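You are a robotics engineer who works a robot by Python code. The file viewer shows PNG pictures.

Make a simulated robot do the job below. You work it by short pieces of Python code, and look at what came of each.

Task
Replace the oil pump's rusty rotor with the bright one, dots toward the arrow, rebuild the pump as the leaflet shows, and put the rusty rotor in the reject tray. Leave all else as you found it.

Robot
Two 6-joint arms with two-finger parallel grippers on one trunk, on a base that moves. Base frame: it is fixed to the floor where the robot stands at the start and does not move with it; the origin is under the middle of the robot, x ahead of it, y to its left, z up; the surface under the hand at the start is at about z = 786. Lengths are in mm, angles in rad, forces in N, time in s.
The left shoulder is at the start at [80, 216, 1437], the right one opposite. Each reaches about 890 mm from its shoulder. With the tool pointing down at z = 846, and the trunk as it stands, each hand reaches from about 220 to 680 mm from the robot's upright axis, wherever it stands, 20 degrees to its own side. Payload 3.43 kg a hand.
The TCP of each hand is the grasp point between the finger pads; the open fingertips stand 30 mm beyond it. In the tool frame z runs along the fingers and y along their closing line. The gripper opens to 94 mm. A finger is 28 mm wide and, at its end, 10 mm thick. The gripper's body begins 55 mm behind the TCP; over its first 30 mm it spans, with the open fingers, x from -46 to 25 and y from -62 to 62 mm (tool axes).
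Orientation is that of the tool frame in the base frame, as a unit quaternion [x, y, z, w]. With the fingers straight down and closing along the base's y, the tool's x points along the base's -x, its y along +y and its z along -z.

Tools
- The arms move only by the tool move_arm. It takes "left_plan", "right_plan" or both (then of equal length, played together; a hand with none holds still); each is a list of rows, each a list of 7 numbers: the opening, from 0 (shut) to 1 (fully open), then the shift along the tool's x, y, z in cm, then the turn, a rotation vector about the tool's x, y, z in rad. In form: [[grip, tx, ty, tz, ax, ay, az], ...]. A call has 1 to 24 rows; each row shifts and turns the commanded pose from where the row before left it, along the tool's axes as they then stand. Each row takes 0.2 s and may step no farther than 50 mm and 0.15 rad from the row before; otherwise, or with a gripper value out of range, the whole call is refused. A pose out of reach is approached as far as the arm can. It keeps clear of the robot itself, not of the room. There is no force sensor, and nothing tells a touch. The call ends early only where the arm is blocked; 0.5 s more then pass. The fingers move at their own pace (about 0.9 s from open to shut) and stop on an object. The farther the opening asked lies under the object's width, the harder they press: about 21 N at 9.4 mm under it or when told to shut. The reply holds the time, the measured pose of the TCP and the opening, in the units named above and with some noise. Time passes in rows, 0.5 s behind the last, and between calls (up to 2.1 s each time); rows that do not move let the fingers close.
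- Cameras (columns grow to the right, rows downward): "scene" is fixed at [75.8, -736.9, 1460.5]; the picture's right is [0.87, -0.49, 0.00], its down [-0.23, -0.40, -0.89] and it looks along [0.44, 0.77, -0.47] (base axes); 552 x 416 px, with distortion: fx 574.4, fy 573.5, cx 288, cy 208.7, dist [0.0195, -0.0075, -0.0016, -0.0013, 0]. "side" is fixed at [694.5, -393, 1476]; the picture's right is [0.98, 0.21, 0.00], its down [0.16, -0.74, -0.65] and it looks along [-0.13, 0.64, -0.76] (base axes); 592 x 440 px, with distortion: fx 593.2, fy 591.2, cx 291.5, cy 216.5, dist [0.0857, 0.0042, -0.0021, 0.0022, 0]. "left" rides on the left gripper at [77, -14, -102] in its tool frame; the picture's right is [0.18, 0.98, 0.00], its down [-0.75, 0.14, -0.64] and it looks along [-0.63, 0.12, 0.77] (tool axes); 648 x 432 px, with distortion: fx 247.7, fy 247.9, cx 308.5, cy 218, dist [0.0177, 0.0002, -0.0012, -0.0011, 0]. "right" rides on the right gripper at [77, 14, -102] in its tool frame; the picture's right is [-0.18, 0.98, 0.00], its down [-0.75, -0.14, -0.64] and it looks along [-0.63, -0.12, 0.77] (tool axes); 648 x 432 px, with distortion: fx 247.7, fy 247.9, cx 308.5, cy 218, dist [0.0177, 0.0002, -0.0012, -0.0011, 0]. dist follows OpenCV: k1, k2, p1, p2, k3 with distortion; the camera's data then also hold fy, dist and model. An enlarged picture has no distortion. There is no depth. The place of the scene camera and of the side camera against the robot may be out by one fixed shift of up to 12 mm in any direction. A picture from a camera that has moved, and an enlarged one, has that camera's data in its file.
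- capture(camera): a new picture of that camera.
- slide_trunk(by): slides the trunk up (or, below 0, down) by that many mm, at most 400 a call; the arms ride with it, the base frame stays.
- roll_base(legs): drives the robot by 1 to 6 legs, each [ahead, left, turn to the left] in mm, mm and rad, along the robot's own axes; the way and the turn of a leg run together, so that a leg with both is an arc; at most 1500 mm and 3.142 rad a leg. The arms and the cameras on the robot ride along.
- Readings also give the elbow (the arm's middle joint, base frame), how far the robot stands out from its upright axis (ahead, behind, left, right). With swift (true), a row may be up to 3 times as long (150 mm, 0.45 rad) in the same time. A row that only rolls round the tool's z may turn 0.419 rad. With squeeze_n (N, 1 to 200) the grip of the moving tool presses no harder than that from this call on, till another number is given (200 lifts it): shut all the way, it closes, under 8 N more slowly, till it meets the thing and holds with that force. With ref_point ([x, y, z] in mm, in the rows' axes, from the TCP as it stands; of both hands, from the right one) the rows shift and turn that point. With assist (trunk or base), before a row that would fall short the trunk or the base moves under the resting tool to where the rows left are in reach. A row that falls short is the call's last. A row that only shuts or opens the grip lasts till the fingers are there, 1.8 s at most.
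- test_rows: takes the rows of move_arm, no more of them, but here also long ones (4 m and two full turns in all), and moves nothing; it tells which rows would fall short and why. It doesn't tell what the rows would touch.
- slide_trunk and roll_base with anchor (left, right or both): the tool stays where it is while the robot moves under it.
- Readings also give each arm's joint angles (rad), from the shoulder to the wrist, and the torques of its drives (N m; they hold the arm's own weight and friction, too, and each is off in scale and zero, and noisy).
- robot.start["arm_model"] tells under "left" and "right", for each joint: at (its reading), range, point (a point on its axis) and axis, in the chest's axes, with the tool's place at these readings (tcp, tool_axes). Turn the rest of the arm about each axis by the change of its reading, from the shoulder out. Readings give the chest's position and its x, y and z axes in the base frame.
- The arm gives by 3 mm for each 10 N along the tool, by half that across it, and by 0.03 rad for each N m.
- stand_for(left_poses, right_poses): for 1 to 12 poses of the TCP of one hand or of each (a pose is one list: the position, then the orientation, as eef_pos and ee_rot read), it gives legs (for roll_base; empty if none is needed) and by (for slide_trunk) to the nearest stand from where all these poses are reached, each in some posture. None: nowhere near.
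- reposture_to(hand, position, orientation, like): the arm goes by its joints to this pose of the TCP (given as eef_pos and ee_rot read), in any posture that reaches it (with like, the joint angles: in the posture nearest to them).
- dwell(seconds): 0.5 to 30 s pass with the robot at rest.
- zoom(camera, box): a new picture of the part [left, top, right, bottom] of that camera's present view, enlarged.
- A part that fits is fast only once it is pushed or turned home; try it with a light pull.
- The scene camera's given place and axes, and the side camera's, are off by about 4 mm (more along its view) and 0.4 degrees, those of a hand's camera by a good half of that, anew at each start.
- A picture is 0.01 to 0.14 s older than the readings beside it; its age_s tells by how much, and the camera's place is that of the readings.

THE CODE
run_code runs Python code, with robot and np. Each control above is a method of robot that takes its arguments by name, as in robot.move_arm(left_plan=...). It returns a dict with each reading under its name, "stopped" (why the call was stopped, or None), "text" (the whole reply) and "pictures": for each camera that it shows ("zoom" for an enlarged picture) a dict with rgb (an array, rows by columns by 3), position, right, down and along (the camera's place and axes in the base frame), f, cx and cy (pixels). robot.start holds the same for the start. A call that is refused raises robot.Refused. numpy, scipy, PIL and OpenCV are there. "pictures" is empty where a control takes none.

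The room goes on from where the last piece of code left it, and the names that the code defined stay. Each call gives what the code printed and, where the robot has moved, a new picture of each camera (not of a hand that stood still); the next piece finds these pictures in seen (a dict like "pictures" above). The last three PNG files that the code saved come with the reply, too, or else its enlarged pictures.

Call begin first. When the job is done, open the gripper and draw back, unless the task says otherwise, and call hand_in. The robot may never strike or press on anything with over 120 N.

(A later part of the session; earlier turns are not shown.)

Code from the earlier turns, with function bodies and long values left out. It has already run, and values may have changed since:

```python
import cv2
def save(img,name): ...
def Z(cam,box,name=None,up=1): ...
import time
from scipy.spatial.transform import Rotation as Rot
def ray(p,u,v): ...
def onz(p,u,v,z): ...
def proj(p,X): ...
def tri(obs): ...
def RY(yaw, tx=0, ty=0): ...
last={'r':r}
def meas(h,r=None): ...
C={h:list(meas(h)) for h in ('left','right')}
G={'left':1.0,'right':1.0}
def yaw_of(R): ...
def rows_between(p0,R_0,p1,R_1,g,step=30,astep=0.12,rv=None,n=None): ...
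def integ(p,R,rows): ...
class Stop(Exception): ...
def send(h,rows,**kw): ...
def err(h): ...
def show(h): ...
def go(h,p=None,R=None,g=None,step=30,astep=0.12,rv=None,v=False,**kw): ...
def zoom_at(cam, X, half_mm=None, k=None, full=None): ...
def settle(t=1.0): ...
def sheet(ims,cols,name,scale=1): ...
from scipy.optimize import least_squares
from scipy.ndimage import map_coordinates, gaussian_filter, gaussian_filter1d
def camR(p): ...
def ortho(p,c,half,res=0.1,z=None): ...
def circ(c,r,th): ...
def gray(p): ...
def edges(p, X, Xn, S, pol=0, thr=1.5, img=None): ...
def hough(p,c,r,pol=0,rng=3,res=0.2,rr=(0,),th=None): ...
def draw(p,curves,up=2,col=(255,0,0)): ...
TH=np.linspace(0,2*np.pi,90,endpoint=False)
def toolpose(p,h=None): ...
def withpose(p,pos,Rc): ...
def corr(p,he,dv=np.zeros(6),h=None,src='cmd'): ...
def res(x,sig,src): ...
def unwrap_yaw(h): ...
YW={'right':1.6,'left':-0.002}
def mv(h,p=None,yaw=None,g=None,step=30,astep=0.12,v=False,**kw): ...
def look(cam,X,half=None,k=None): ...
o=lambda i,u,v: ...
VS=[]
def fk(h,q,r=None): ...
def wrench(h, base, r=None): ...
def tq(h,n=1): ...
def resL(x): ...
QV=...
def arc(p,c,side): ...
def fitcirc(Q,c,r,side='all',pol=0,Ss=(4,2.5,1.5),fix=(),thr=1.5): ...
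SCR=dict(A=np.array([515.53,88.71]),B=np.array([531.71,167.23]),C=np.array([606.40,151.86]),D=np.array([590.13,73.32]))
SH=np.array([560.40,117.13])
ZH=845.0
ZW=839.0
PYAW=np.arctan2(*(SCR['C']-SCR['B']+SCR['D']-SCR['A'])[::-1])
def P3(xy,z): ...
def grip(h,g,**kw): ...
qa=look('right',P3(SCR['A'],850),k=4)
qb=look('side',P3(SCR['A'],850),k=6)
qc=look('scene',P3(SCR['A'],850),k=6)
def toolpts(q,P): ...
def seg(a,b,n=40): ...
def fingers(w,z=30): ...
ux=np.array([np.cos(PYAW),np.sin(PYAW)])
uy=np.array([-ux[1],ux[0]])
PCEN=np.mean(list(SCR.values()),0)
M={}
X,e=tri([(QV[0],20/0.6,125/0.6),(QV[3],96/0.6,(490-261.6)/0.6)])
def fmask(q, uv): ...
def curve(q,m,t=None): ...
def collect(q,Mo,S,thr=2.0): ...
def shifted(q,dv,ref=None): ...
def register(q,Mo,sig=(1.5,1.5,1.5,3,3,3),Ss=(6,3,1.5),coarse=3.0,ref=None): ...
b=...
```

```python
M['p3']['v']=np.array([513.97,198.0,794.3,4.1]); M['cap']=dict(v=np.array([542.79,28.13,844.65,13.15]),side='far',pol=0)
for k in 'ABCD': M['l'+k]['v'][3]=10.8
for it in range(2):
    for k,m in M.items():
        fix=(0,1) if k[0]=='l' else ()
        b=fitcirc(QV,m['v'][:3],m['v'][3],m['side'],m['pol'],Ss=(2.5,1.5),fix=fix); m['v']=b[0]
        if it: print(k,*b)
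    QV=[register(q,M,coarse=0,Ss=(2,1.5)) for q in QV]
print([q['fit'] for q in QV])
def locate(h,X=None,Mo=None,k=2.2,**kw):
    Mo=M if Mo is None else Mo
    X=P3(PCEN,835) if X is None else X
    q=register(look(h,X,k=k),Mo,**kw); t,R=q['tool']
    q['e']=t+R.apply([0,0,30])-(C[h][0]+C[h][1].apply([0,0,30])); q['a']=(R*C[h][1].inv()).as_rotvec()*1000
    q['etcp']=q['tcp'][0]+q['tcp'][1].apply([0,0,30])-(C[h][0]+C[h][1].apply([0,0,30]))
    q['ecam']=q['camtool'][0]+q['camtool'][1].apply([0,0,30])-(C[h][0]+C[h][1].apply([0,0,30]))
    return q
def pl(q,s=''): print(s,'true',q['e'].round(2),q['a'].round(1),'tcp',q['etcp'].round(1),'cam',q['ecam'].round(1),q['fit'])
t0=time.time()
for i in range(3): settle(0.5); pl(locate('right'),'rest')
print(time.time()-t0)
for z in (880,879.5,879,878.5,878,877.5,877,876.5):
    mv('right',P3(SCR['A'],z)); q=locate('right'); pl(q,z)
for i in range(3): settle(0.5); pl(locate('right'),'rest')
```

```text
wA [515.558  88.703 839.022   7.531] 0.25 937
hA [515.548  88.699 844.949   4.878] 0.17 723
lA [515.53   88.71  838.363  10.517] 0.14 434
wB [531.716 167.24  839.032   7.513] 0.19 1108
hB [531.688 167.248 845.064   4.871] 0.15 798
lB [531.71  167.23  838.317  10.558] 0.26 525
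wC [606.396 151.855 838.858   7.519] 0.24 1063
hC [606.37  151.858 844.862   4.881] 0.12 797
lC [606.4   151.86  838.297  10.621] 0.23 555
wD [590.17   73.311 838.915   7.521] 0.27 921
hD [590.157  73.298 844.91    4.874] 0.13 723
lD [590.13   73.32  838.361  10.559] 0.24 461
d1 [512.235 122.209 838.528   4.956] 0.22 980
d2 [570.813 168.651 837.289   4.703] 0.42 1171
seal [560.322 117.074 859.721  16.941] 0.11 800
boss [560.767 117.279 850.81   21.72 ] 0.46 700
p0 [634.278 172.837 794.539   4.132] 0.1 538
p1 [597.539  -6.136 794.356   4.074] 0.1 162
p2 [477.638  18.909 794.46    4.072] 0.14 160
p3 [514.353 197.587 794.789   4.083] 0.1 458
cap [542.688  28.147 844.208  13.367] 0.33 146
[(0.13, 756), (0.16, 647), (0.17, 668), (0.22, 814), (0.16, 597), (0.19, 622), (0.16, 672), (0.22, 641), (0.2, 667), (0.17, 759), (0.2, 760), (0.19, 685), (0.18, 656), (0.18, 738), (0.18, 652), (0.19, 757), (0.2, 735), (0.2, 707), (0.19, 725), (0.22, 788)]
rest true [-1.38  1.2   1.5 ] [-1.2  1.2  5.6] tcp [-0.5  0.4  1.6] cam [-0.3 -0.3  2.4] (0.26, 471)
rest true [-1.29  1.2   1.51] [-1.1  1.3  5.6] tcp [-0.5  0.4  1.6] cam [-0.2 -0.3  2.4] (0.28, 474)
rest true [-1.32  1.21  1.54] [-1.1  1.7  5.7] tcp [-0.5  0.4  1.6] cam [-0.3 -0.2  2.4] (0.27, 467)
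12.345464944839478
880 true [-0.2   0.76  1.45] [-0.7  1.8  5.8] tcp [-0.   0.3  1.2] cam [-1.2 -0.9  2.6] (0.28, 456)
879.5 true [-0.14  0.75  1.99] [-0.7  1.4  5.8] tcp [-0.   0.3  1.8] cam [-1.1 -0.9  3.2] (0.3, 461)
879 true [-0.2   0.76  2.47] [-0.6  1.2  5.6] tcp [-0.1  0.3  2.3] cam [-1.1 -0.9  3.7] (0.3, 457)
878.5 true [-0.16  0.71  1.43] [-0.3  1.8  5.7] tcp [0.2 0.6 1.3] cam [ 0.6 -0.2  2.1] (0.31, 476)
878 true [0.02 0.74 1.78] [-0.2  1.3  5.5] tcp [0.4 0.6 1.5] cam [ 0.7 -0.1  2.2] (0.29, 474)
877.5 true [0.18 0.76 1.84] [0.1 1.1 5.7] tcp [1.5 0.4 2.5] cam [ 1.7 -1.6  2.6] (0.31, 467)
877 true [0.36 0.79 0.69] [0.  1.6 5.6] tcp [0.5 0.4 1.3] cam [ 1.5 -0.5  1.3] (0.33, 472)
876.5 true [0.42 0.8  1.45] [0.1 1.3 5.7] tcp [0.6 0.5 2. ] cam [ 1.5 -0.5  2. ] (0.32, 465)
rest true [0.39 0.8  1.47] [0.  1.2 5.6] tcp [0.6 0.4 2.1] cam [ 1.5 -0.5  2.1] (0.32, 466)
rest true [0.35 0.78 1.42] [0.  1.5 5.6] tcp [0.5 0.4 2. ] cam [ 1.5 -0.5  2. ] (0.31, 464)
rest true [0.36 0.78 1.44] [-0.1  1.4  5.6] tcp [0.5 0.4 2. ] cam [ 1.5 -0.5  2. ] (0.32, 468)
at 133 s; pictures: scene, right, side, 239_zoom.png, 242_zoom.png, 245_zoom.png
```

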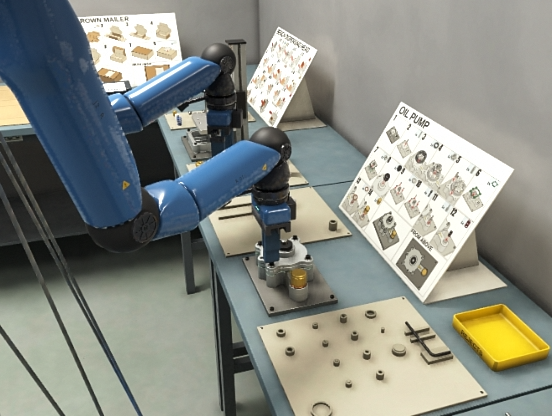

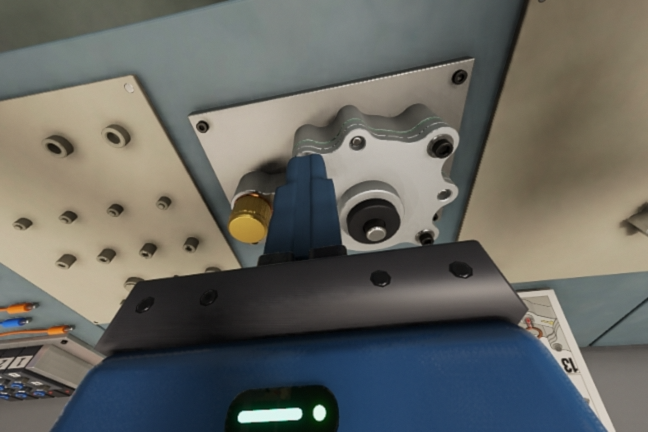

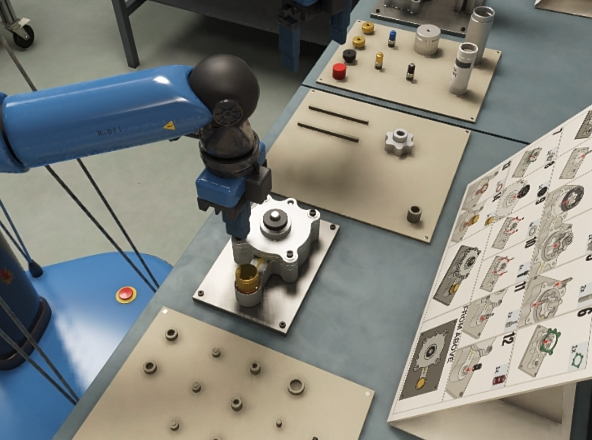

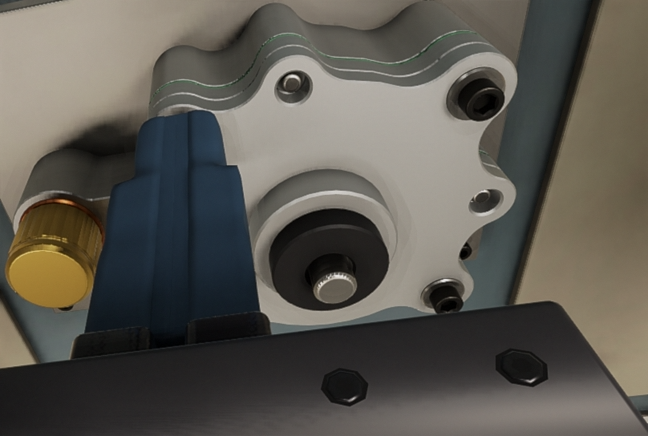

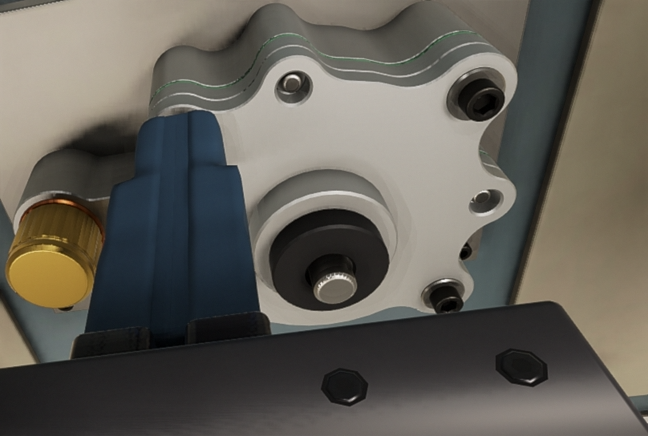

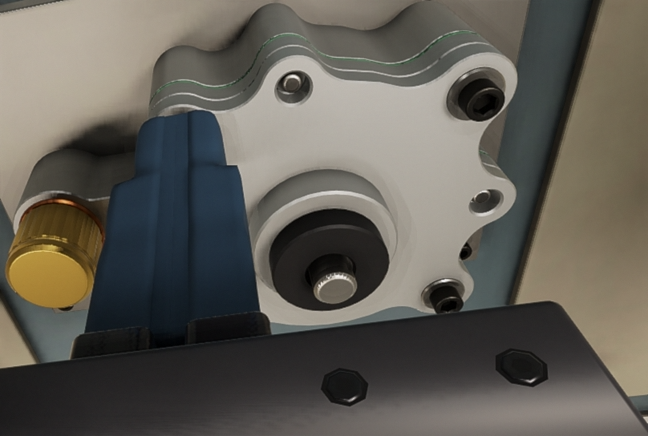

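```python
b=tq('right',3)
for z in np.arange(874,866,-1):
    mv('right',P3(SCR['A'],z)); w=wrench('right',b); q=locate('right'); print(z,q['tool'][0],w)
    if w[2]<-8: break
qs=look('scene',P3(SCR['A'],845),k=6)
mv('right',P3(SCR['A'],885),step=10); print(wrench('right',b))
save(cv2.resize(qs['rgb'],None,fx=1.5,fy=1.5,interpolation=cv2.INTER_CUBIC),'a.png')
```

```text
874 [516.087  89.5   875.552] [ 0.14   0.107  0.065 -0.01 ]
873 [515.436  89.993 874.328] [ 0.269  0.125 -0.339  0.   ]
872 [515.05   89.153 873.751] [ 0.897  0.092 -3.144  0.019]
871 [515.037  89.161 873.738] [ 1.264  0.613 -4.468 -0.02 ]
870 [515.031  89.172 873.742] [ 1.793  0.91  -7.057  0.01 ]
869 [515.038  89.182 873.718] [ 2.379  1.279 -9.478 -0.01 ]
[-0.512 -0.109  1.668 -0.049]
at 137 s; pictures: scene, right, side, a.png
```

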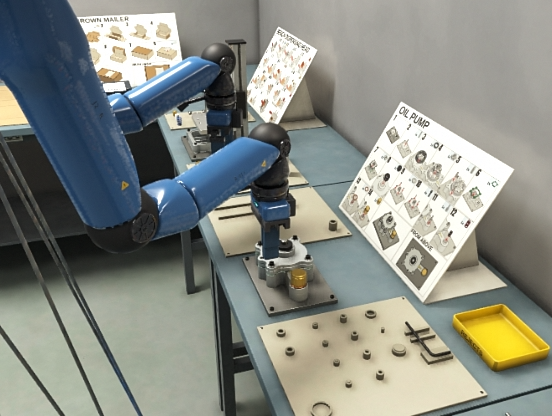

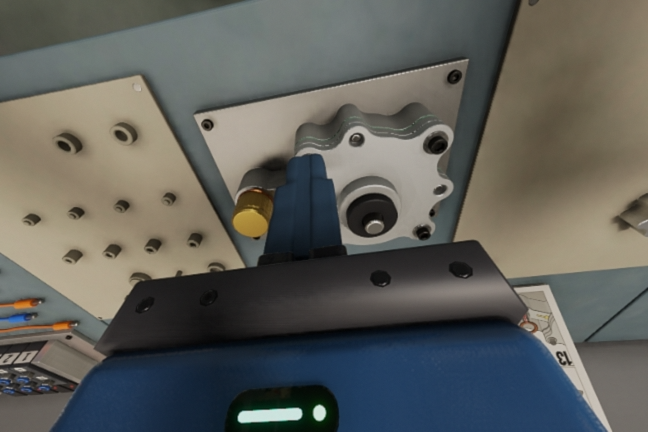

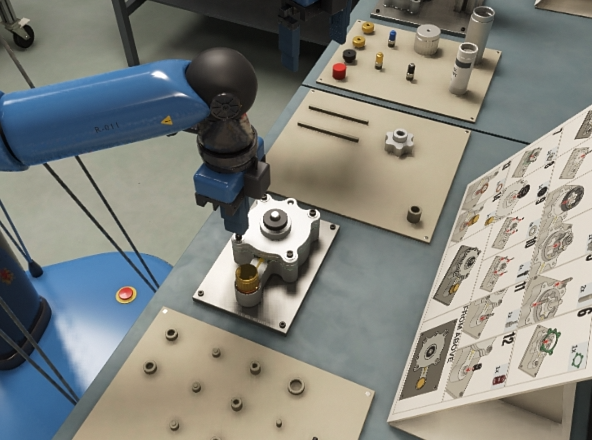

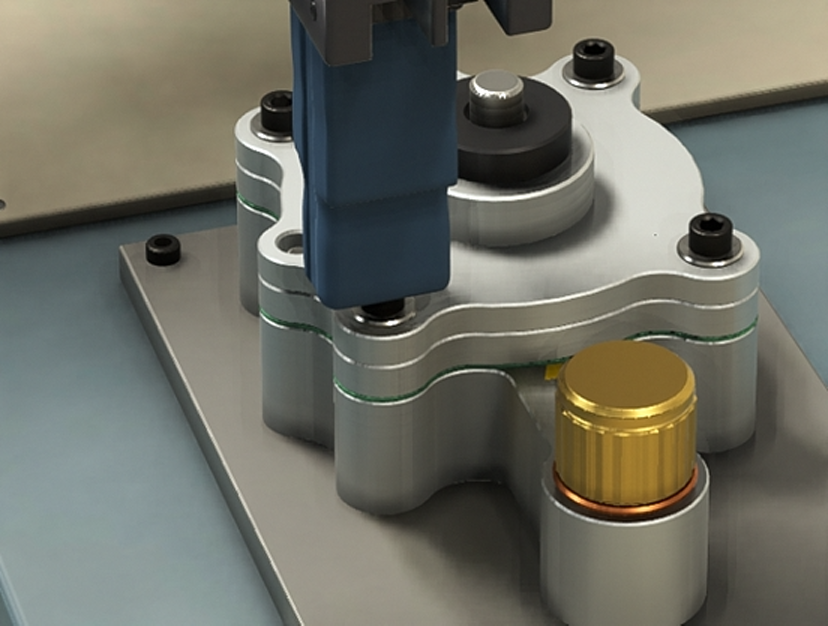

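```python
TIP={'right':28.55,'left':29.0}
def tipof(q,h=None):
    t,R=q['tool']; return t+R.apply([0,0,TIP[h or q['cam']]])
def rebase(h,e): C[h][0]=C[h][0]+np.array(e)
rebase('right',[0,0.7,1.4])
def tipgo(h,P,yaw=None,**kw):
    return mv(h,np.array(P,float)+[0,0,TIP[h]],yaw,**kw)
def like(q,X,k=6):
    # a second enlargement from the same pose, carrying the registered camera pose
    z=zoom_at(q['cam'],X,k=k); z=withpose(z,q['position'],camR(q)); z['tool']=q.get('tool'); gray(z); return z
def boost(im,g=0.55): return (255*(im/255.)**g).astype(np.uint8)
def hexpts(c,af,a,n=12):
    V=[np.array(c)+af/np.sqrt(3)*np.array([np.cos(a+i*np.pi/3),np.sin(a+i*np.pi/3),0]) for i in range(7)]
    return np.concatenate([np.linspace(V[i],V[i+1],n+2)[1:-1] for i in range(6)])
grip('right',0.6)
ims=[];HQ={}
for k in 'ABCD':
    tipgo('right',P3(SCR[k]+(30*ux if k in 'AB' else 30*ux),878),PYAW); settle(0.5)
    q=locate('right'); pl(q,k); z=like(q,P3(SCR[k],ZH)); HQ[k]=z
    ims.append(boost(ortho(z,P3(SCR[k],845.1),9,0.04)))
sheet(ims,2,'a.png')
```

```text
A true [-0.47  0.57  0.28] [-2.2  1.6  5.8] tcp [ 0.3 -0.3  1.1] cam [-0.5 -1.2  0.6] (0.25, 632)
B true [-1.5   1.73  0.47] [0.1 0.3 5.2] tcp [-0.3  2.   1.1] cam [-0.7  0.7 -0.1] (0.25, 589)
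C true [-0.13  0.88 -1.15] [0.5 1.1 5.6] tcp [-0.4 -0.3 -1.5] cam [ 0.4 -1.5 -0.6] (0.26, 432)
D true [-1.22  2.52 -1.64] [-0.6  1.2  5.1] tcp [-1.   3.5 -1.4] cam [-0.3  2.2 -0.9] (0.19, 391)
at 145 s; pictures: scene, right, side, a.png
```

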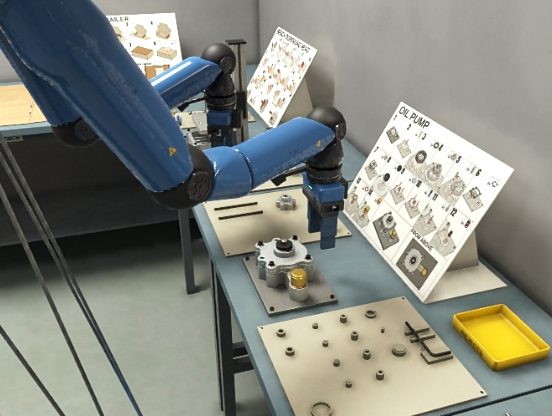

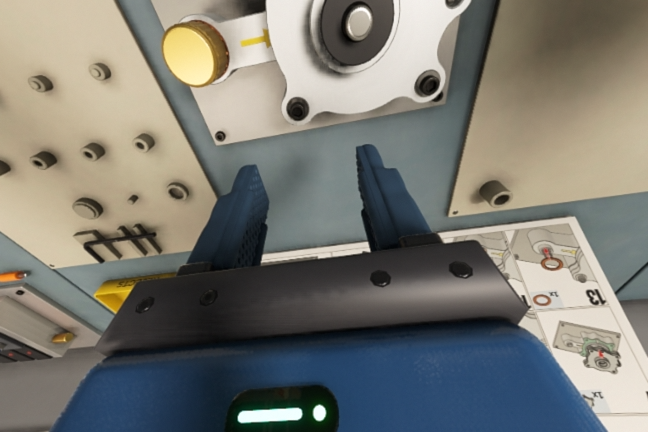

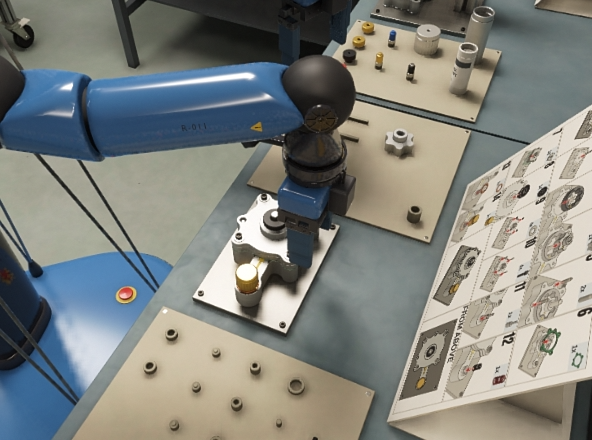

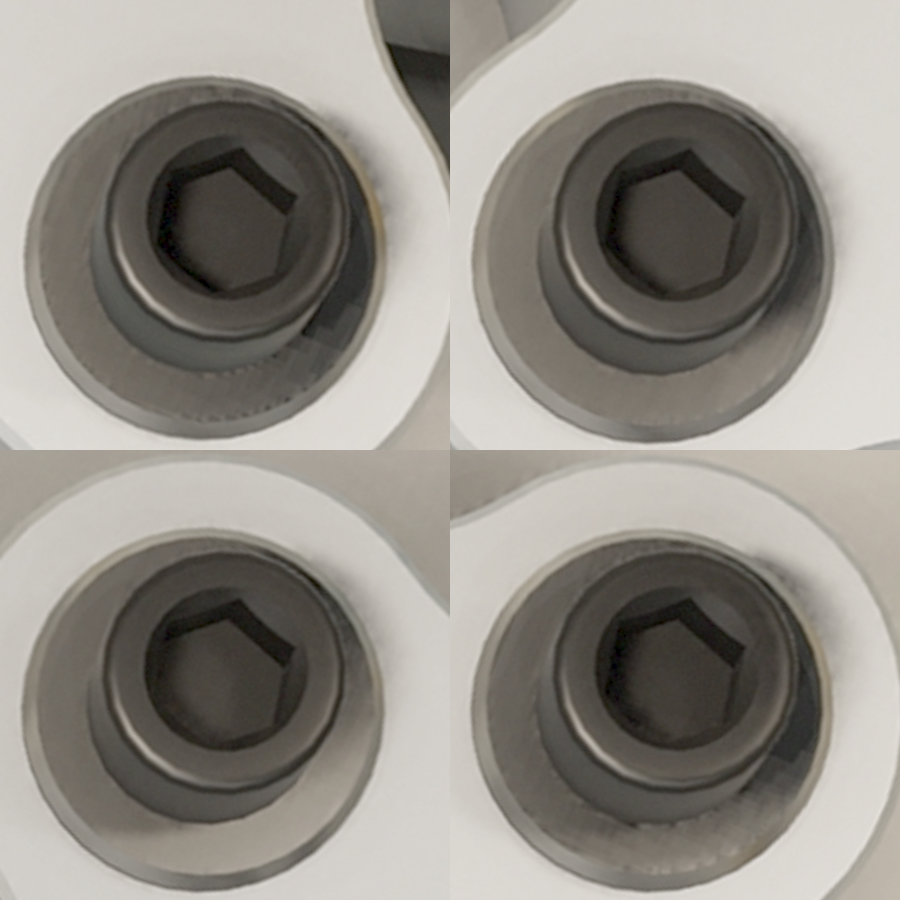

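```python
def servo(h,P,yaw=None,tol=0.35,ztol=0.6,n=6,Mo=None,X=None,pt=None,k=2.2,v=True,gain=0.8):
    # bring tool point pt (default: fingertip centre) to P in the model frame, checked by the hand's camera
    P=np.array(P,float); pt=np.array([0,0,TIP[h]] if pt is None else pt,float)
    yaw=YW[h] if yaw is None else yaw
    for i in range(n):
        mv(h,P-RY(yaw).apply(pt),yaw,step=20)
        q=locate(h,X,Mo,k); t,R=q['tool']; e=t+R.apply(pt)-P; q['err']=e
        if v: print('  servo',e.round(2),q['a'].round(1),q['fit'])
        if np.linalg.norm(e[:2])<tol and abs(e[2])<ztol: break
        if i<n-1: rebase(h,e*gain)
    return q
grip('right',20/94)
tipgo('right',P3(SCR['A'],885),PYAW)
q=servo('right',P3(SCR['A'],850),PYAW,tol=0.6,ztol=0.8)
q=servo('right',P3(SCR['A'],840.2),PYAW,tol=0.4,ztol=0.5)
b=tq('right',2)
print(grip('right',0)); settle(0.5); show('right'); print(wrench('right',b)); pl(locate('right'))
for i in range(6):
    mv('right',yaw=YW['right']+0.1); print(round(YW['right'],2),wrench('right',b),err('right')[1],last['r']['right_grip_width'])
grip('right',20/94); 
tipgo('right',P3(SCR['A'],850)); tipgo('right',P3(SCR['A']+30*ux,878),PYAW)
q=locate('right'); z=like(q,P3(SCR['A'],ZH)); save(boost(ortho(z,P3(SCR['A'],845.1),9,0.04)),'a.png')
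```

```text
servo [-0.72  1.72 -2.44] [-1.5  3.4  5.6] (0.28, 540)
  servo [ 0.43 -0.16  0.95] [-0.8  2.5  5.5] (0.27, 553)
  servo [-0.21  0.35 -0.3 ] [-1.   2.2  5.2] (0.29, 541)
  servo [-0.01  0.38 -0.2 ] [-1.   3.4  5.7] (0.28, 415)
8.0
right p [517.2  89.2 868.3] yaw -0.198 e [ 1.67  0.49 -0.45] a [-0.002  0.     0.005] w 8.0 q [-0.396, 0.141, 0.0, 1.515, -0.002, -1.66, 0.59] tq [0.49, 11.53, -0.03, 6.66, 0.54, 0.12, -0.19]
[0.341 2.042 0.331 0.016]
 true [ 0.12 -0.12 -1.02] [-1.2  3.9  5.7] tcp [ 1.7  0.4 -0.4] cam [ 0.9 -0.8 -0.8] (0.39, 336)
-0.1 [-0.742 -0.431  5.986 -0.003] [-0.002  0.002  0.005] 8.0
-0.0 [-0.984 -2.356  5.132 -0.094] [-0.004 -0.004  0.005] 8.8
0.1 [-1.929 -1.857  5.793  0.081] [-0.002 -0.002  0.001] 8.9
0.2 [-1.241 -2.949  7.969  0.069] [ 0.002  0.    -0.   ] 9.0
0.3 [-1.249 -3.046  4.78   0.003] [-0.004 -0.001  0.   ] 9.0
0.4 [-1.046 -3.003  6.284  0.036] [ 0.    -0.002 -0.   ] 9.0
at 159 s; pictures: scene, right, side, a.png
```

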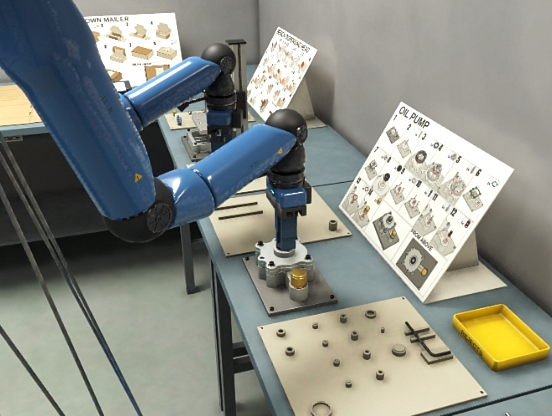

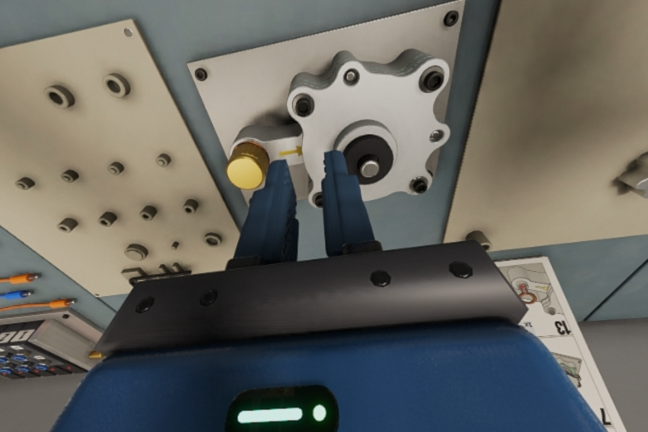

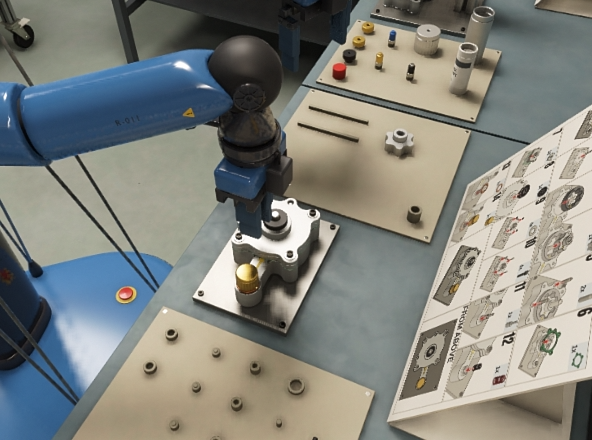

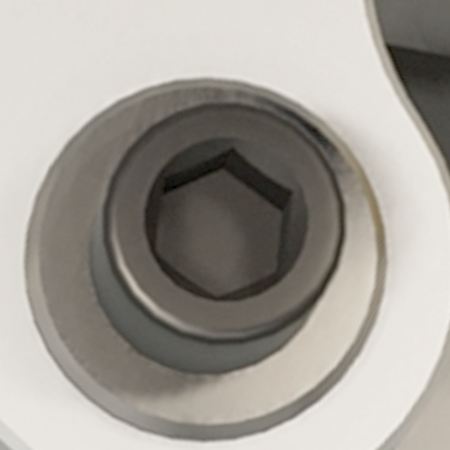

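```python
def hexang(z,c):
    im=ortho(z,c,4,0.04).astype(float).mean(2); g=gaussian_filter(np.log(im+6),1.5); gy,gx=np.gradient(g)
    n=im.shape[0]; yy,xx=np.mgrid[:n,:n]; X=-(yy-n/2+.5)*.04; Y=-(xx-n/2+.5)*.04; rr=np.hypot(X,Y)
    Gx,Gy=-gy,-gx; m=np.hypot(Gx,Gy)*(rr<2.85)*(rr>1.2); a=np.arctan2(Gy,Gx)
    s=(m**2*np.exp(6j*a)).sum(); 
    return (np.angle(s)/6+np.pi/6+np.pi/6)%(np.pi/3)-np.pi/6, abs(s)/(m**2).sum()
print([hexang(HQ[k],P3(SCR[k],845.1)) for k in 'ABCD'],hexang(z,P3(SCR['A'],845.1)))
q=servo('right',P3(SCR['A'],850),PYAW,tol=0.6,ztol=0.8)
q=servo('right',P3(SCR['A'],840.6),PYAW,tol=0.4,ztol=0.5)
b=tq('right',2); print(b)
print(grip('right',0)); settle(0.5); show('right'); print(wrench('right',b))
for i in range(8):
    mv('right',yaw=YW['right']+0.1); print(round(YW['right'],2),wrench('right',b),last['r']['right_joint torques'],last['r']['right_grip_width'])
qs=look('scene',P3(SCR['A'],845),k=6)
grip('right',20/94); 
tipgo('right',P3(SCR['A'],850)); tipgo('right',P3(SCR['A']+30*ux,878),PYAW)
q=locate('right'); z=like(q,P3(SCR['A'],ZH)); sheet([boost(ortho(z,P3(SCR['A'],845.1),9,0.04)),qs['rgb']],2,'a.png'); print(hexang(z,P3(SCR['A'],845.1)))
```

```text
[(np.float64(-0.1813540392761176), np.float64(0.6266567258656186)), (np.float64(-0.20493116617343288), np.float64(0.611969795055696)), (np.float64(-0.19530783358778814), np.float64(0.6449574257133549)), (np.float64(-0.19792212024704836), np.float64(0.5684442199491093))] (np.float64(-0.10973775068794323), np.float64(0.7151569512217569))
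  servo [-1.15  0.92  1.7 ] [0.5 0.8 4.8] (0.29, 560)
  servo [-0.45 -0.37  0.27] [1.2 1.5 5.4] (0.28, 538)
  servo [-0.01 -1.42 -0.05] [0.8 2.3 5.3] (0.31, 422)
  servo [ 0.7  -0.59  0.89] [1.4 1.6 5.4] (0.28, 441)
  servo [-0.02 -0.05  0.49] [1.5 2.2 5.4] (0.29, 436)
[ 0.62  10.545 -0.005  6.38   0.125 -0.12  -0.145]
8.3
right p [514.9  89.2 869.8] yaw -0.198 e [-0.63  0.49  0.65] a [ 0.002 -0.     0.005] w 8.2 q [-0.394, 0.14, 0.0, 1.522, 0.002, -1.662, 0.588] tq [0.74, 10.82, 0.06, 6.53, 0.29, -0.03, -0.14]
[ 0.174  0.717  0.16  -0.008]
-0.1 [ 1.627  0.663 -5.134  0.053] [0.83, 10.2, 0.1, 4.98, 0.16, 0.23, -0.2] 8.2
-0.0 [ 0.718  0.323 -3.636  0.065] [0.5, 10.33, -0.01, 5.24, 0.13, 0.03, -0.21] 8.3
0.1 [-0.214  1.484 -2.664  0.088] [-0.47, 9.37, 0.08, 5.66, 0.38, -0.04, -0.23] 8.4
0.2 [ 1.97   2.166 -4.095  0.118] [-0.34, 10.63, -0.06, 5.59, 0.35, 0.42, -0.26] 9.2
0.3 [-0.21   3.333 -2.787  0.096] [-0.94, 9.84, 0.05, 5.76, 0.76, 0.11, -0.24] 9.3
0.4 [ 1.641  2.62  -4.139  0.088] [-0.55, 10.99, 0.09, 5.47, 0.46, 0.39, -0.23] 9.3
0.5 [-2.028  2.019 -2.026  0.096] [-0.68, 10.04, -0.05, 5.33, 0.66, -0.36, -0.24] 9.2
0.6 [-0.493  1.724 -2.632  0.116] [-0.39, 9.59, 0.05, 5.58, 0.48, -0.08, -0.26] 9.2
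(np.float64(0.23693226438107395), np.float64(0.6700733828093537))
at 172 s; pictures: scene, side, a.png
```

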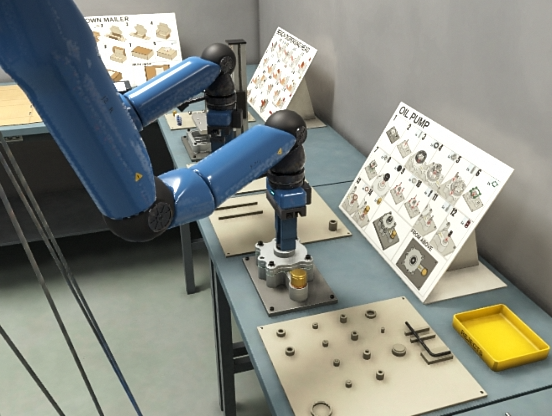

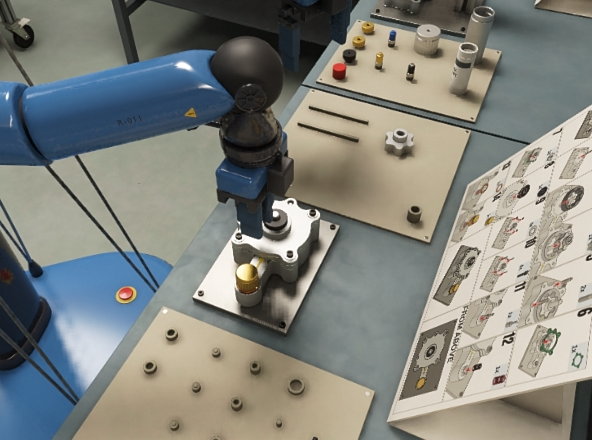

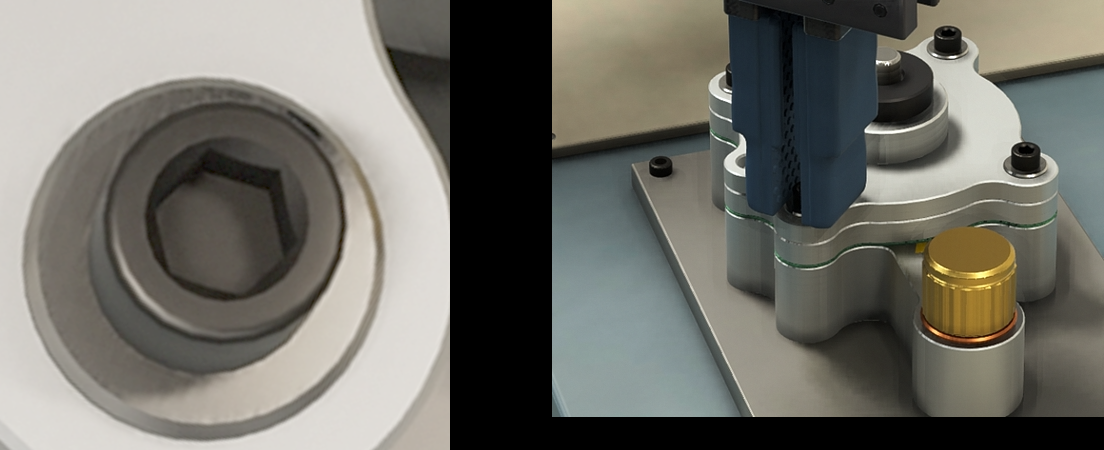

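```python
def headz(z,k,z0,rng=3):
    # height of a screw's head from its far edge, xy taken as known
    best=None
    zs=np.arange(z0-rng,z0+rng,0.1); g=gray(z); gy,gx=np.gradient(g); sc=[]
    for zz in zs:
        c=P3(SCR[k],zz); th=arc(z,c,'far'); uv=proj(z,circ(c,4.88,th)); n=proj(z,circ(c,4.98,th))-uv; n/=np.linalg.norm(n,axis=1)[:,None]
        a=map_coordinates(gx,[uv[:,1],uv[:,0]],order=1)*n[:,0]+map_coordinates(gy,[uv[:,1],uv[:,0]],order=1)*n[:,1]
        sc.append((np.sign(a)*np.sqrt(abs(a))).mean())
    return zs[np.argmax(sc)]+0.1,max(sc)
def inspect(k,z0=ZH,rng=3,h='right',yaw=None,back=-5):
    yaw=PYAW if yaw is None else yaw
    d=np.array([np.cos(yaw),np.sin(yaw)])
    tipgo(h,P3(SCR[k]+back*d,max(878,z0+30)),yaw)
    q=locate(h); z=like(q,P3(SCR[k],z0)); zz,s=headz(z,k,z0,rng); a=hexang(z,P3(SCR[k],zz+0.1))
    print(k,'head z %.2f (%.1f) hex %.3f (%.2f)'%(zz,s,*a),q['fit']); return z,zz,a[0]
q=servo('right',P3(SCR['A'],850),-1.35,tol=0.6,ztol=0.8)
q=servo('right',P3(SCR['A'],840.6),tol=0.4,ztol=0.5)
b=tq('right',2); print(b)
print(grip('right',0))
for i in range(12):
    mv('right',C['right'][0]+[0,0,0.04],yaw=YW['right']+0.25); print(round(YW['right'],2),wrench('right',b),last['r']['right_joint torques'][-1],last['r']['right_grip_width'])
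grip('right',20/94); 
tipgo('right',P3(SCR['A'],852)); 
z,zz,a=inspect('A',back=15); save(boost(ortho(z,P3(SCR['A'],zz),9,0.04)),'a.png')
```

```text
servo [-1.4  -0.72 -1.63] [-2.2  4.1  3.1] (0.28, 475)
  servo [ 0.19 -0.44  0.21] [-1.9  3.6  3.4] (0.28, 484)
  servo [ 0.44 -0.44 -0.01] [-2.   4.8  4.2] (0.3, 437)
  servo [-0.16  0.13 -0.11] [-1.6  3.4  4.1] (0.31, 435)
[ 0.69  10.725  0.005  6.28   0.12  -0.095 -0.145]
9.1
-1.1 [ 4.231  0.88  -1.941  0.071] -0.22 9.0
-0.85 [ 4.053  1.913 -1.926  0.058] -0.2 8.8
-0.6 [ 3.58   1.446 -1.891  0.073] -0.22 8.8
-0.35 [ 3.785  1.569 -2.086  0.092] -0.24 8.9
-0.1 [ 3.78   1.45  -1.996  0.074] -0.22 8.9
0.15 [ 1.817  2.771 -1.486  0.073] -0.22 8.9
0.4 [ 1.4    2.165 -1.344  0.077] -0.22 8.9
0.65 [ 3.     4.964 -2.617  0.083] -0.23 8.9
0.9 [ 2.795  4.386 -1.085  0.066] -0.21 8.9
1.15 [ 1.286  5.075 -1.507  0.007] -0.15 8.9
1.4 [ 2.377  4.62  -0.663  0.075] -0.22 8.9
1.65 [ 0.838  3.428 -0.591  0.013] -0.16 8.9
A head z 845.50 (4.3) hex 0.408 (0.58) (0.25, 611)
at 193 s; pictures: scene, right, side, a.png
```

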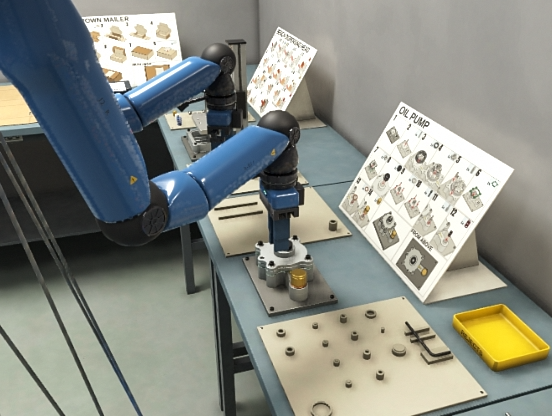

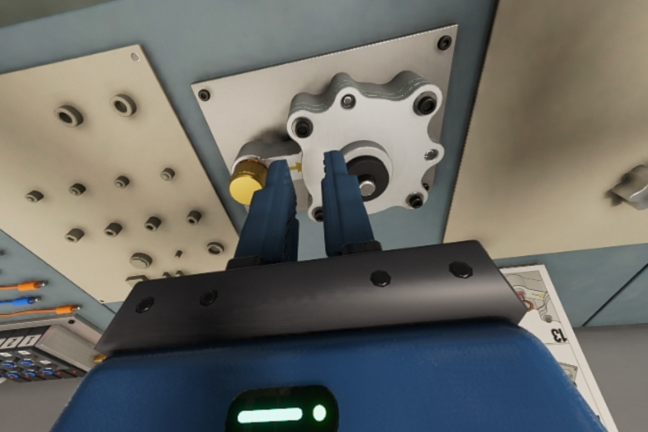

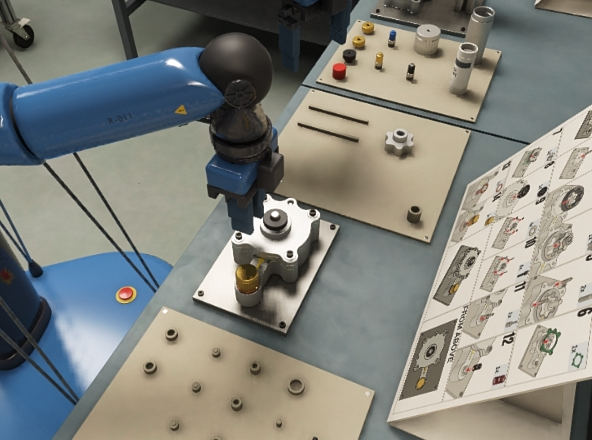

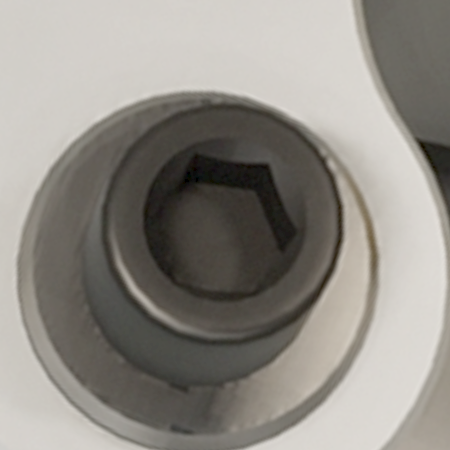

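```python
def roll(h,dyaw,st=0.3,g=None):
    n=int(np.ceil(abs(dyaw)/st)); g=G[h] if g is None else g
    YW[h]+=dyaw
    return send(h,[[float(g),0,0,0,0,0,float(-dyaw/n)]]*n)
def yawlim(h,m=0.08):
    q=last['r'][h+'_joint angles']
    return (YW[h]-(3.0-m-q[6]),YW[h]+(3.0-m+q[6])) if h=='right' else (YW[h]-(3.0-m+q[6]),YW[h]+(3.0-m-q[6]))
def drop(Mo,*ks): return {k:v for k,v in Mo.items() if k not in ks}
ZS={k:ZH for k in 'ABCD'}; ZS['A']=845.5
MA=dict(M)
def stroke_out(k,h='right',pull=True,v=False):
    lo,hi=yawlim(h); Mo=drop(MA,'h'+k)
    roll(h,lo-YW[h],0.4)
    q=servo(h,P3(SCR[k],ZS[k]-4.6),tol=0.6,ztol=0.6,Mo=Mo,v=v)
    b=tq(h); w=grip(h,0); T=[]
    for i in range(2):
        roll(h,(hi-lo)/2); T.append(wrench(h,b)[3]); mv(h,C[h][0]+[0,0,(hi-lo)/4/np.pi])
    ZS[k]+=(hi-lo)/2/np.pi
    f0=wrench(h,b); z0=meas(h)[0][2]
    free=False; f1=f0; dz=0
    if pull:
        mv(h,C[h][0]+[0,0,3.5]); f1=wrench(h,b); dz=meas(h)[0][2]-z0
        free=f1[2]<3 and dz>2.2
        if not free: mv(h,C[h][0]-[0,0,3.5])
    print(k,'z %.2f'%ZS[k],'err',q['err'].round(1),'w',w,last['r'][h+'_grip_width'],'T',np.round(T,2),'F',f0[:3].round(1),'pull %.1f N %.1f mm'%(f1[2],dz))
    if not free: grip(h,18/94)
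    return free
tipgo('right',P3(SCR['A'],852)); servo('right',P3(SCR['A'],848),tol=1,ztol=1,Mo=drop(MA,'hA'))
for i in range(3):
    if stroke_out('A'): break
else:
    tipgo('right',P3(SCR['A'],ZS['A']+8)); z,zz,a=inspect('A',ZS['A'],back=15); save(boost(ortho(z,P3(SCR['A'],zz),9,0.04)),'a.png')
```

```text
servo [ 1.05  1.15 -0.29] [-1.   4.3 -2.2] (0.27, 508)
  servo [ 0.19 -0.37 -1.  ] [-1.4  3.3 -2.8] (0.36, 503)
  servo [-0.67 -0.01  0.9 ] [-1.1  3.7 -2.9] (0.31, 508)
A z 846.43 err [-0.2  0.   0.2] w 8.8 8.8 T [-0.   -0.03] F [ 0.2 -4.   1.2] pull 9.7 N 0.0 mm
A z 847.36 err [-0.1 -0.6 -0. ] w 9.2 9.1 T [-0.07  0.  ] F [ 3.1  0.9 -2.4] pull 7.0 N 0.0 mm
A z 848.29 err [ 0.2  0.4 -0.1] w 8.8 8.7 T [0.04 0.01] F [-0.4 -0.4  3.5] pull 9.3 N 0.0 mm
A head z 848.29 (5.9) hex 0.048 (0.62) (0.26, 552)
at 242 s; pictures: scene, side, a.png
```

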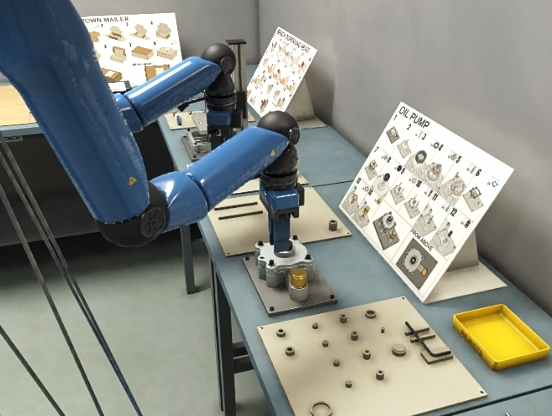

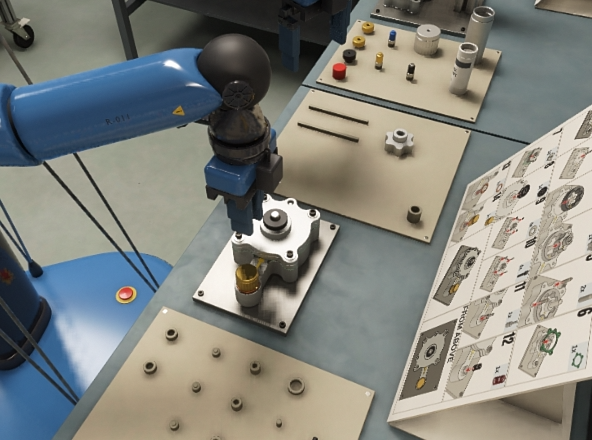

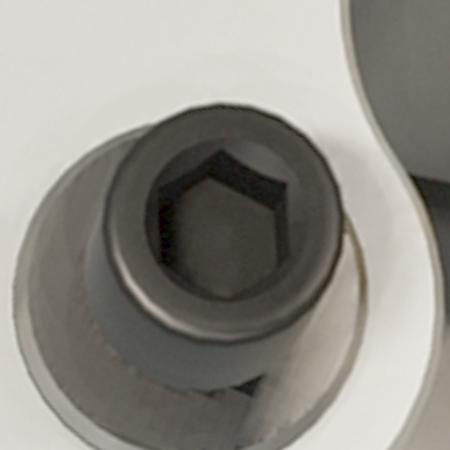

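```python
def opx(u,v,c=(560,-125),res=0.45,n=577): return np.array([c[0]+(n/2-0.5-v)*res,c[1]+(n/2-0.5-u)*res])
MS={}
for i,(u,v) in enumerate([(171,251),(279,273),(387,295),(495,317)]):
    b=fitcirc(VS,P3(opx(u,v),799),3.3,'all',1,Ss=(8,4,2,1.5)); print('sock',b); MS['s%d'%i]=dict(v=b[0],side='all',pol=1)
    b2=fitcirc(VS,b[0][:3],6.2,'near',-1,Ss=(3,2,1.5)); print('   outer',b2); MS['so%d'%i]=dict(v=b2[0],side='near',pol=-1)
for i,(u,v) in enumerate([(148,369),(254,391),(360,413),(466,435)]):
    b=fitcirc(VS,P3(opx(u,v),793),4.8,'near',-1,Ss=(8,4,2,1.5)); print('peg',b); MS['g%d'%i]=dict(v=b[0],side='near',pol=-1)
tipgo('right',P3(SCR['A'],ZS['A']+8)); servo('right',P3(SCR['A'],ZS['A']+3),tol=1,ztol=1,Mo=drop(MA,'hA'),v=False)
for i in range(8):
    if stroke_out('A'): break
qs=look('scene',P3(SCR['A'],845),k=6)
sheet([draw(VS[1],[curve(VS[1],m)[1] for m in MS.values()],1),qs['rgb']],2,'a.png')
```

```text
sock (array([577.708, -71.438, 797.091,   2.991]), 0.46, 198)
   outer (array([577.468, -71.134, 795.601,   6.048]), 0.28, 127)
sock (array([ 567.275, -120.809,  796.958,    2.94 ]), 0.43, 200)
   outer (array([ 567.119, -120.933,  796.532,    6.311]), 0.51, 137)
sock (array([ 556.826, -170.816,  798.989,    3.001]), 0.25, 193)
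   outer (array([ 557.059, -170.978,  793.694,    5.619]), 0.51, 147)
sock (array([ 548.033, -222.213,  793.523,    3.13 ]), 0.28, 120)
   outer (array([ 547.849, -221.884,  792.442,    5.889]), 0.32, 80)
peg (array([523.172, -60.584, 793.265,   5.144]), 0.48, 137)
peg (array([ 513.058, -109.588,  791.925,    5.025]), 0.49, 128)
peg (array([ 502.848, -159.441,  792.404,    4.516]), 0.22, 131)
peg (array([ 492.862, -208.799,  793.394,    4.786]), 0.14, 88)
A z 849.22 err [0.4 0.3 0.3] w 8.8 8.8 T [0.   0.04] F [-0.4 -0.7 -0.3] pull -0.3 N 2.7 mm
at 256 s; pictures: scene, right, side, a.png
```

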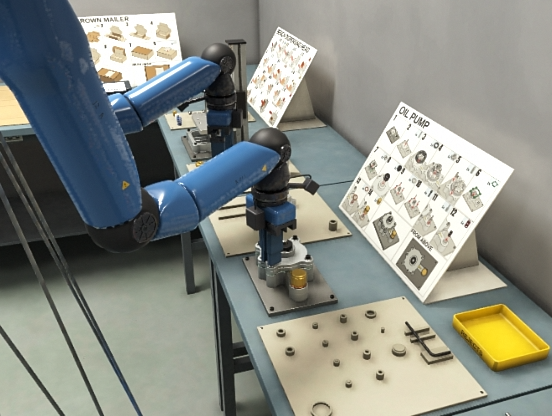

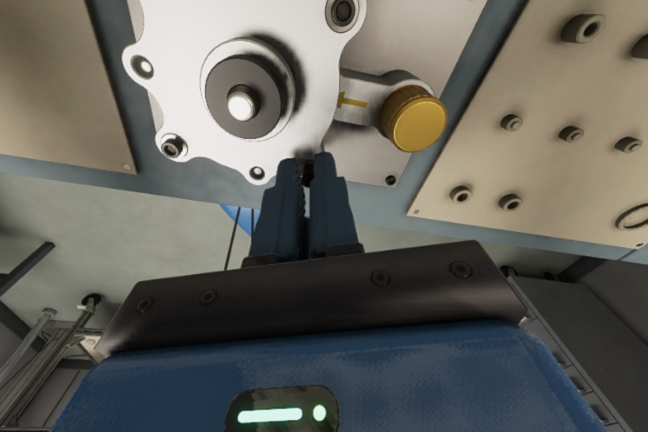

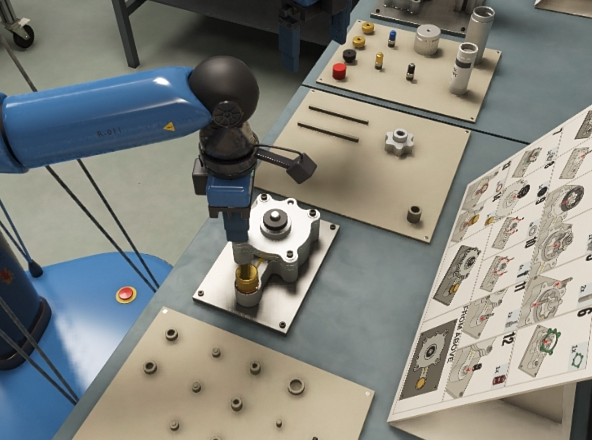

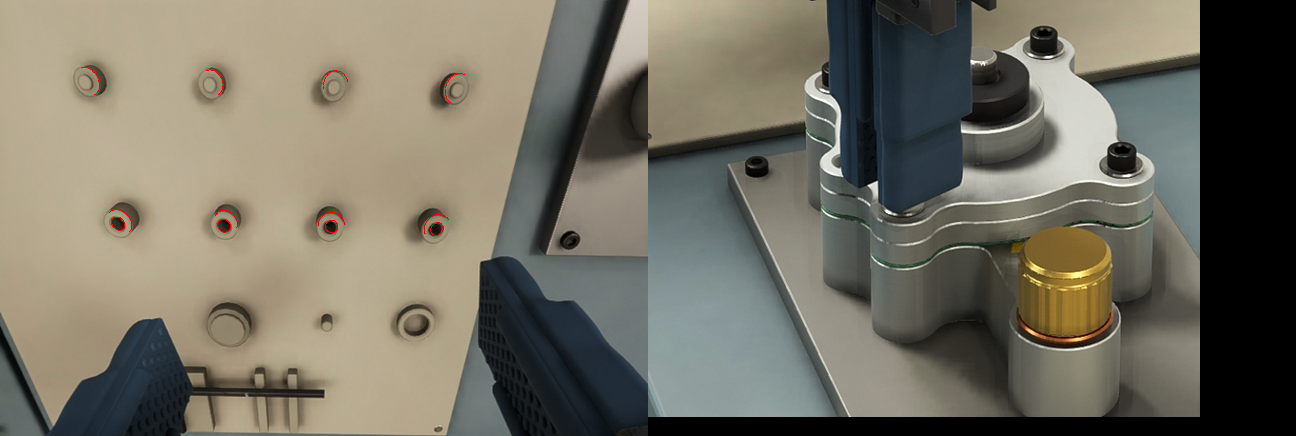

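```python
h='right'
q=locate(h,Mo=drop(MA,'hA')); pl(q); t,R=q['tool']
inh=R.inv().apply(P3(SCR['A'],t[2]-40)-t); print('screw axis in hand',inh,'tip z',tipof(q))
b=tq(h)
for dz in (4,6,8,8):
    mv(h,C[h][0]+[0,0,dz],step=4); print(wrench(h,b))
mv(h,C[h][0]+[0,0,20])
tipgo(h,[540,-40,880],1.4); settle(0.5)
def tipnow(h): return C[h][0]+C[h][1].apply([0,0,TIP[h]])
a1=look('scene',tipnow(h)-[0,0,8],k=6); a2=look('side',tipnow(h)-[0,0,8],k=6); a3=look(h,tipnow(h)-[0,0,8],k=6)
sheet([a1['rgb'],a2['rgb'],boost(a3['rgb'])],2,'a.png')
VS2=[]
for yaw,P in [(1.4,[540,-100,845]),(2.4,[535,-130,850]),(1.4,[535,-170,845]),(0.3,[560,-170,845]),(-0.2,[570,-100,845]),(-1.0,[550,-120,850]),(-1.8,[550,-170,845]),(-1.8,[560,-110,860])]:
    tipgo(h,P,yaw); settle(0.5); q=look(h,np.array(P)*[1,1,0]+[0,0,795]+RY(yaw).apply([10,0,0]),k=2.2); VS2.append(q)
tipgo(h,[560,-110,860],-0.2)
sheet([draw(q,[curve(q,m)[1] for m in MS.values()],1) for q in VS2[::2]],2,'b.png')
```

```text
true [-0.64  0.17 -0.41] [-3.6 -2.4 -1. ] tcp [ 1.8 -1.6 -0.5] cam [ 0.6 -1.4 -0.3] (0.3, 441)
screw axis in hand [ 0.585  0.237 40.002] tip z [514.887  88.888 847.704]
[ 0.177  0.169 -0.607 -0.037]
[-0.181  0.342  0.875 -0.096]
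[-0.247  0.236 -0.829 -0.094]
[ 0.038  0.259 -0.858 -0.02 ]
at 285 s; pictures: scene, right, side, a.png, b.png
```

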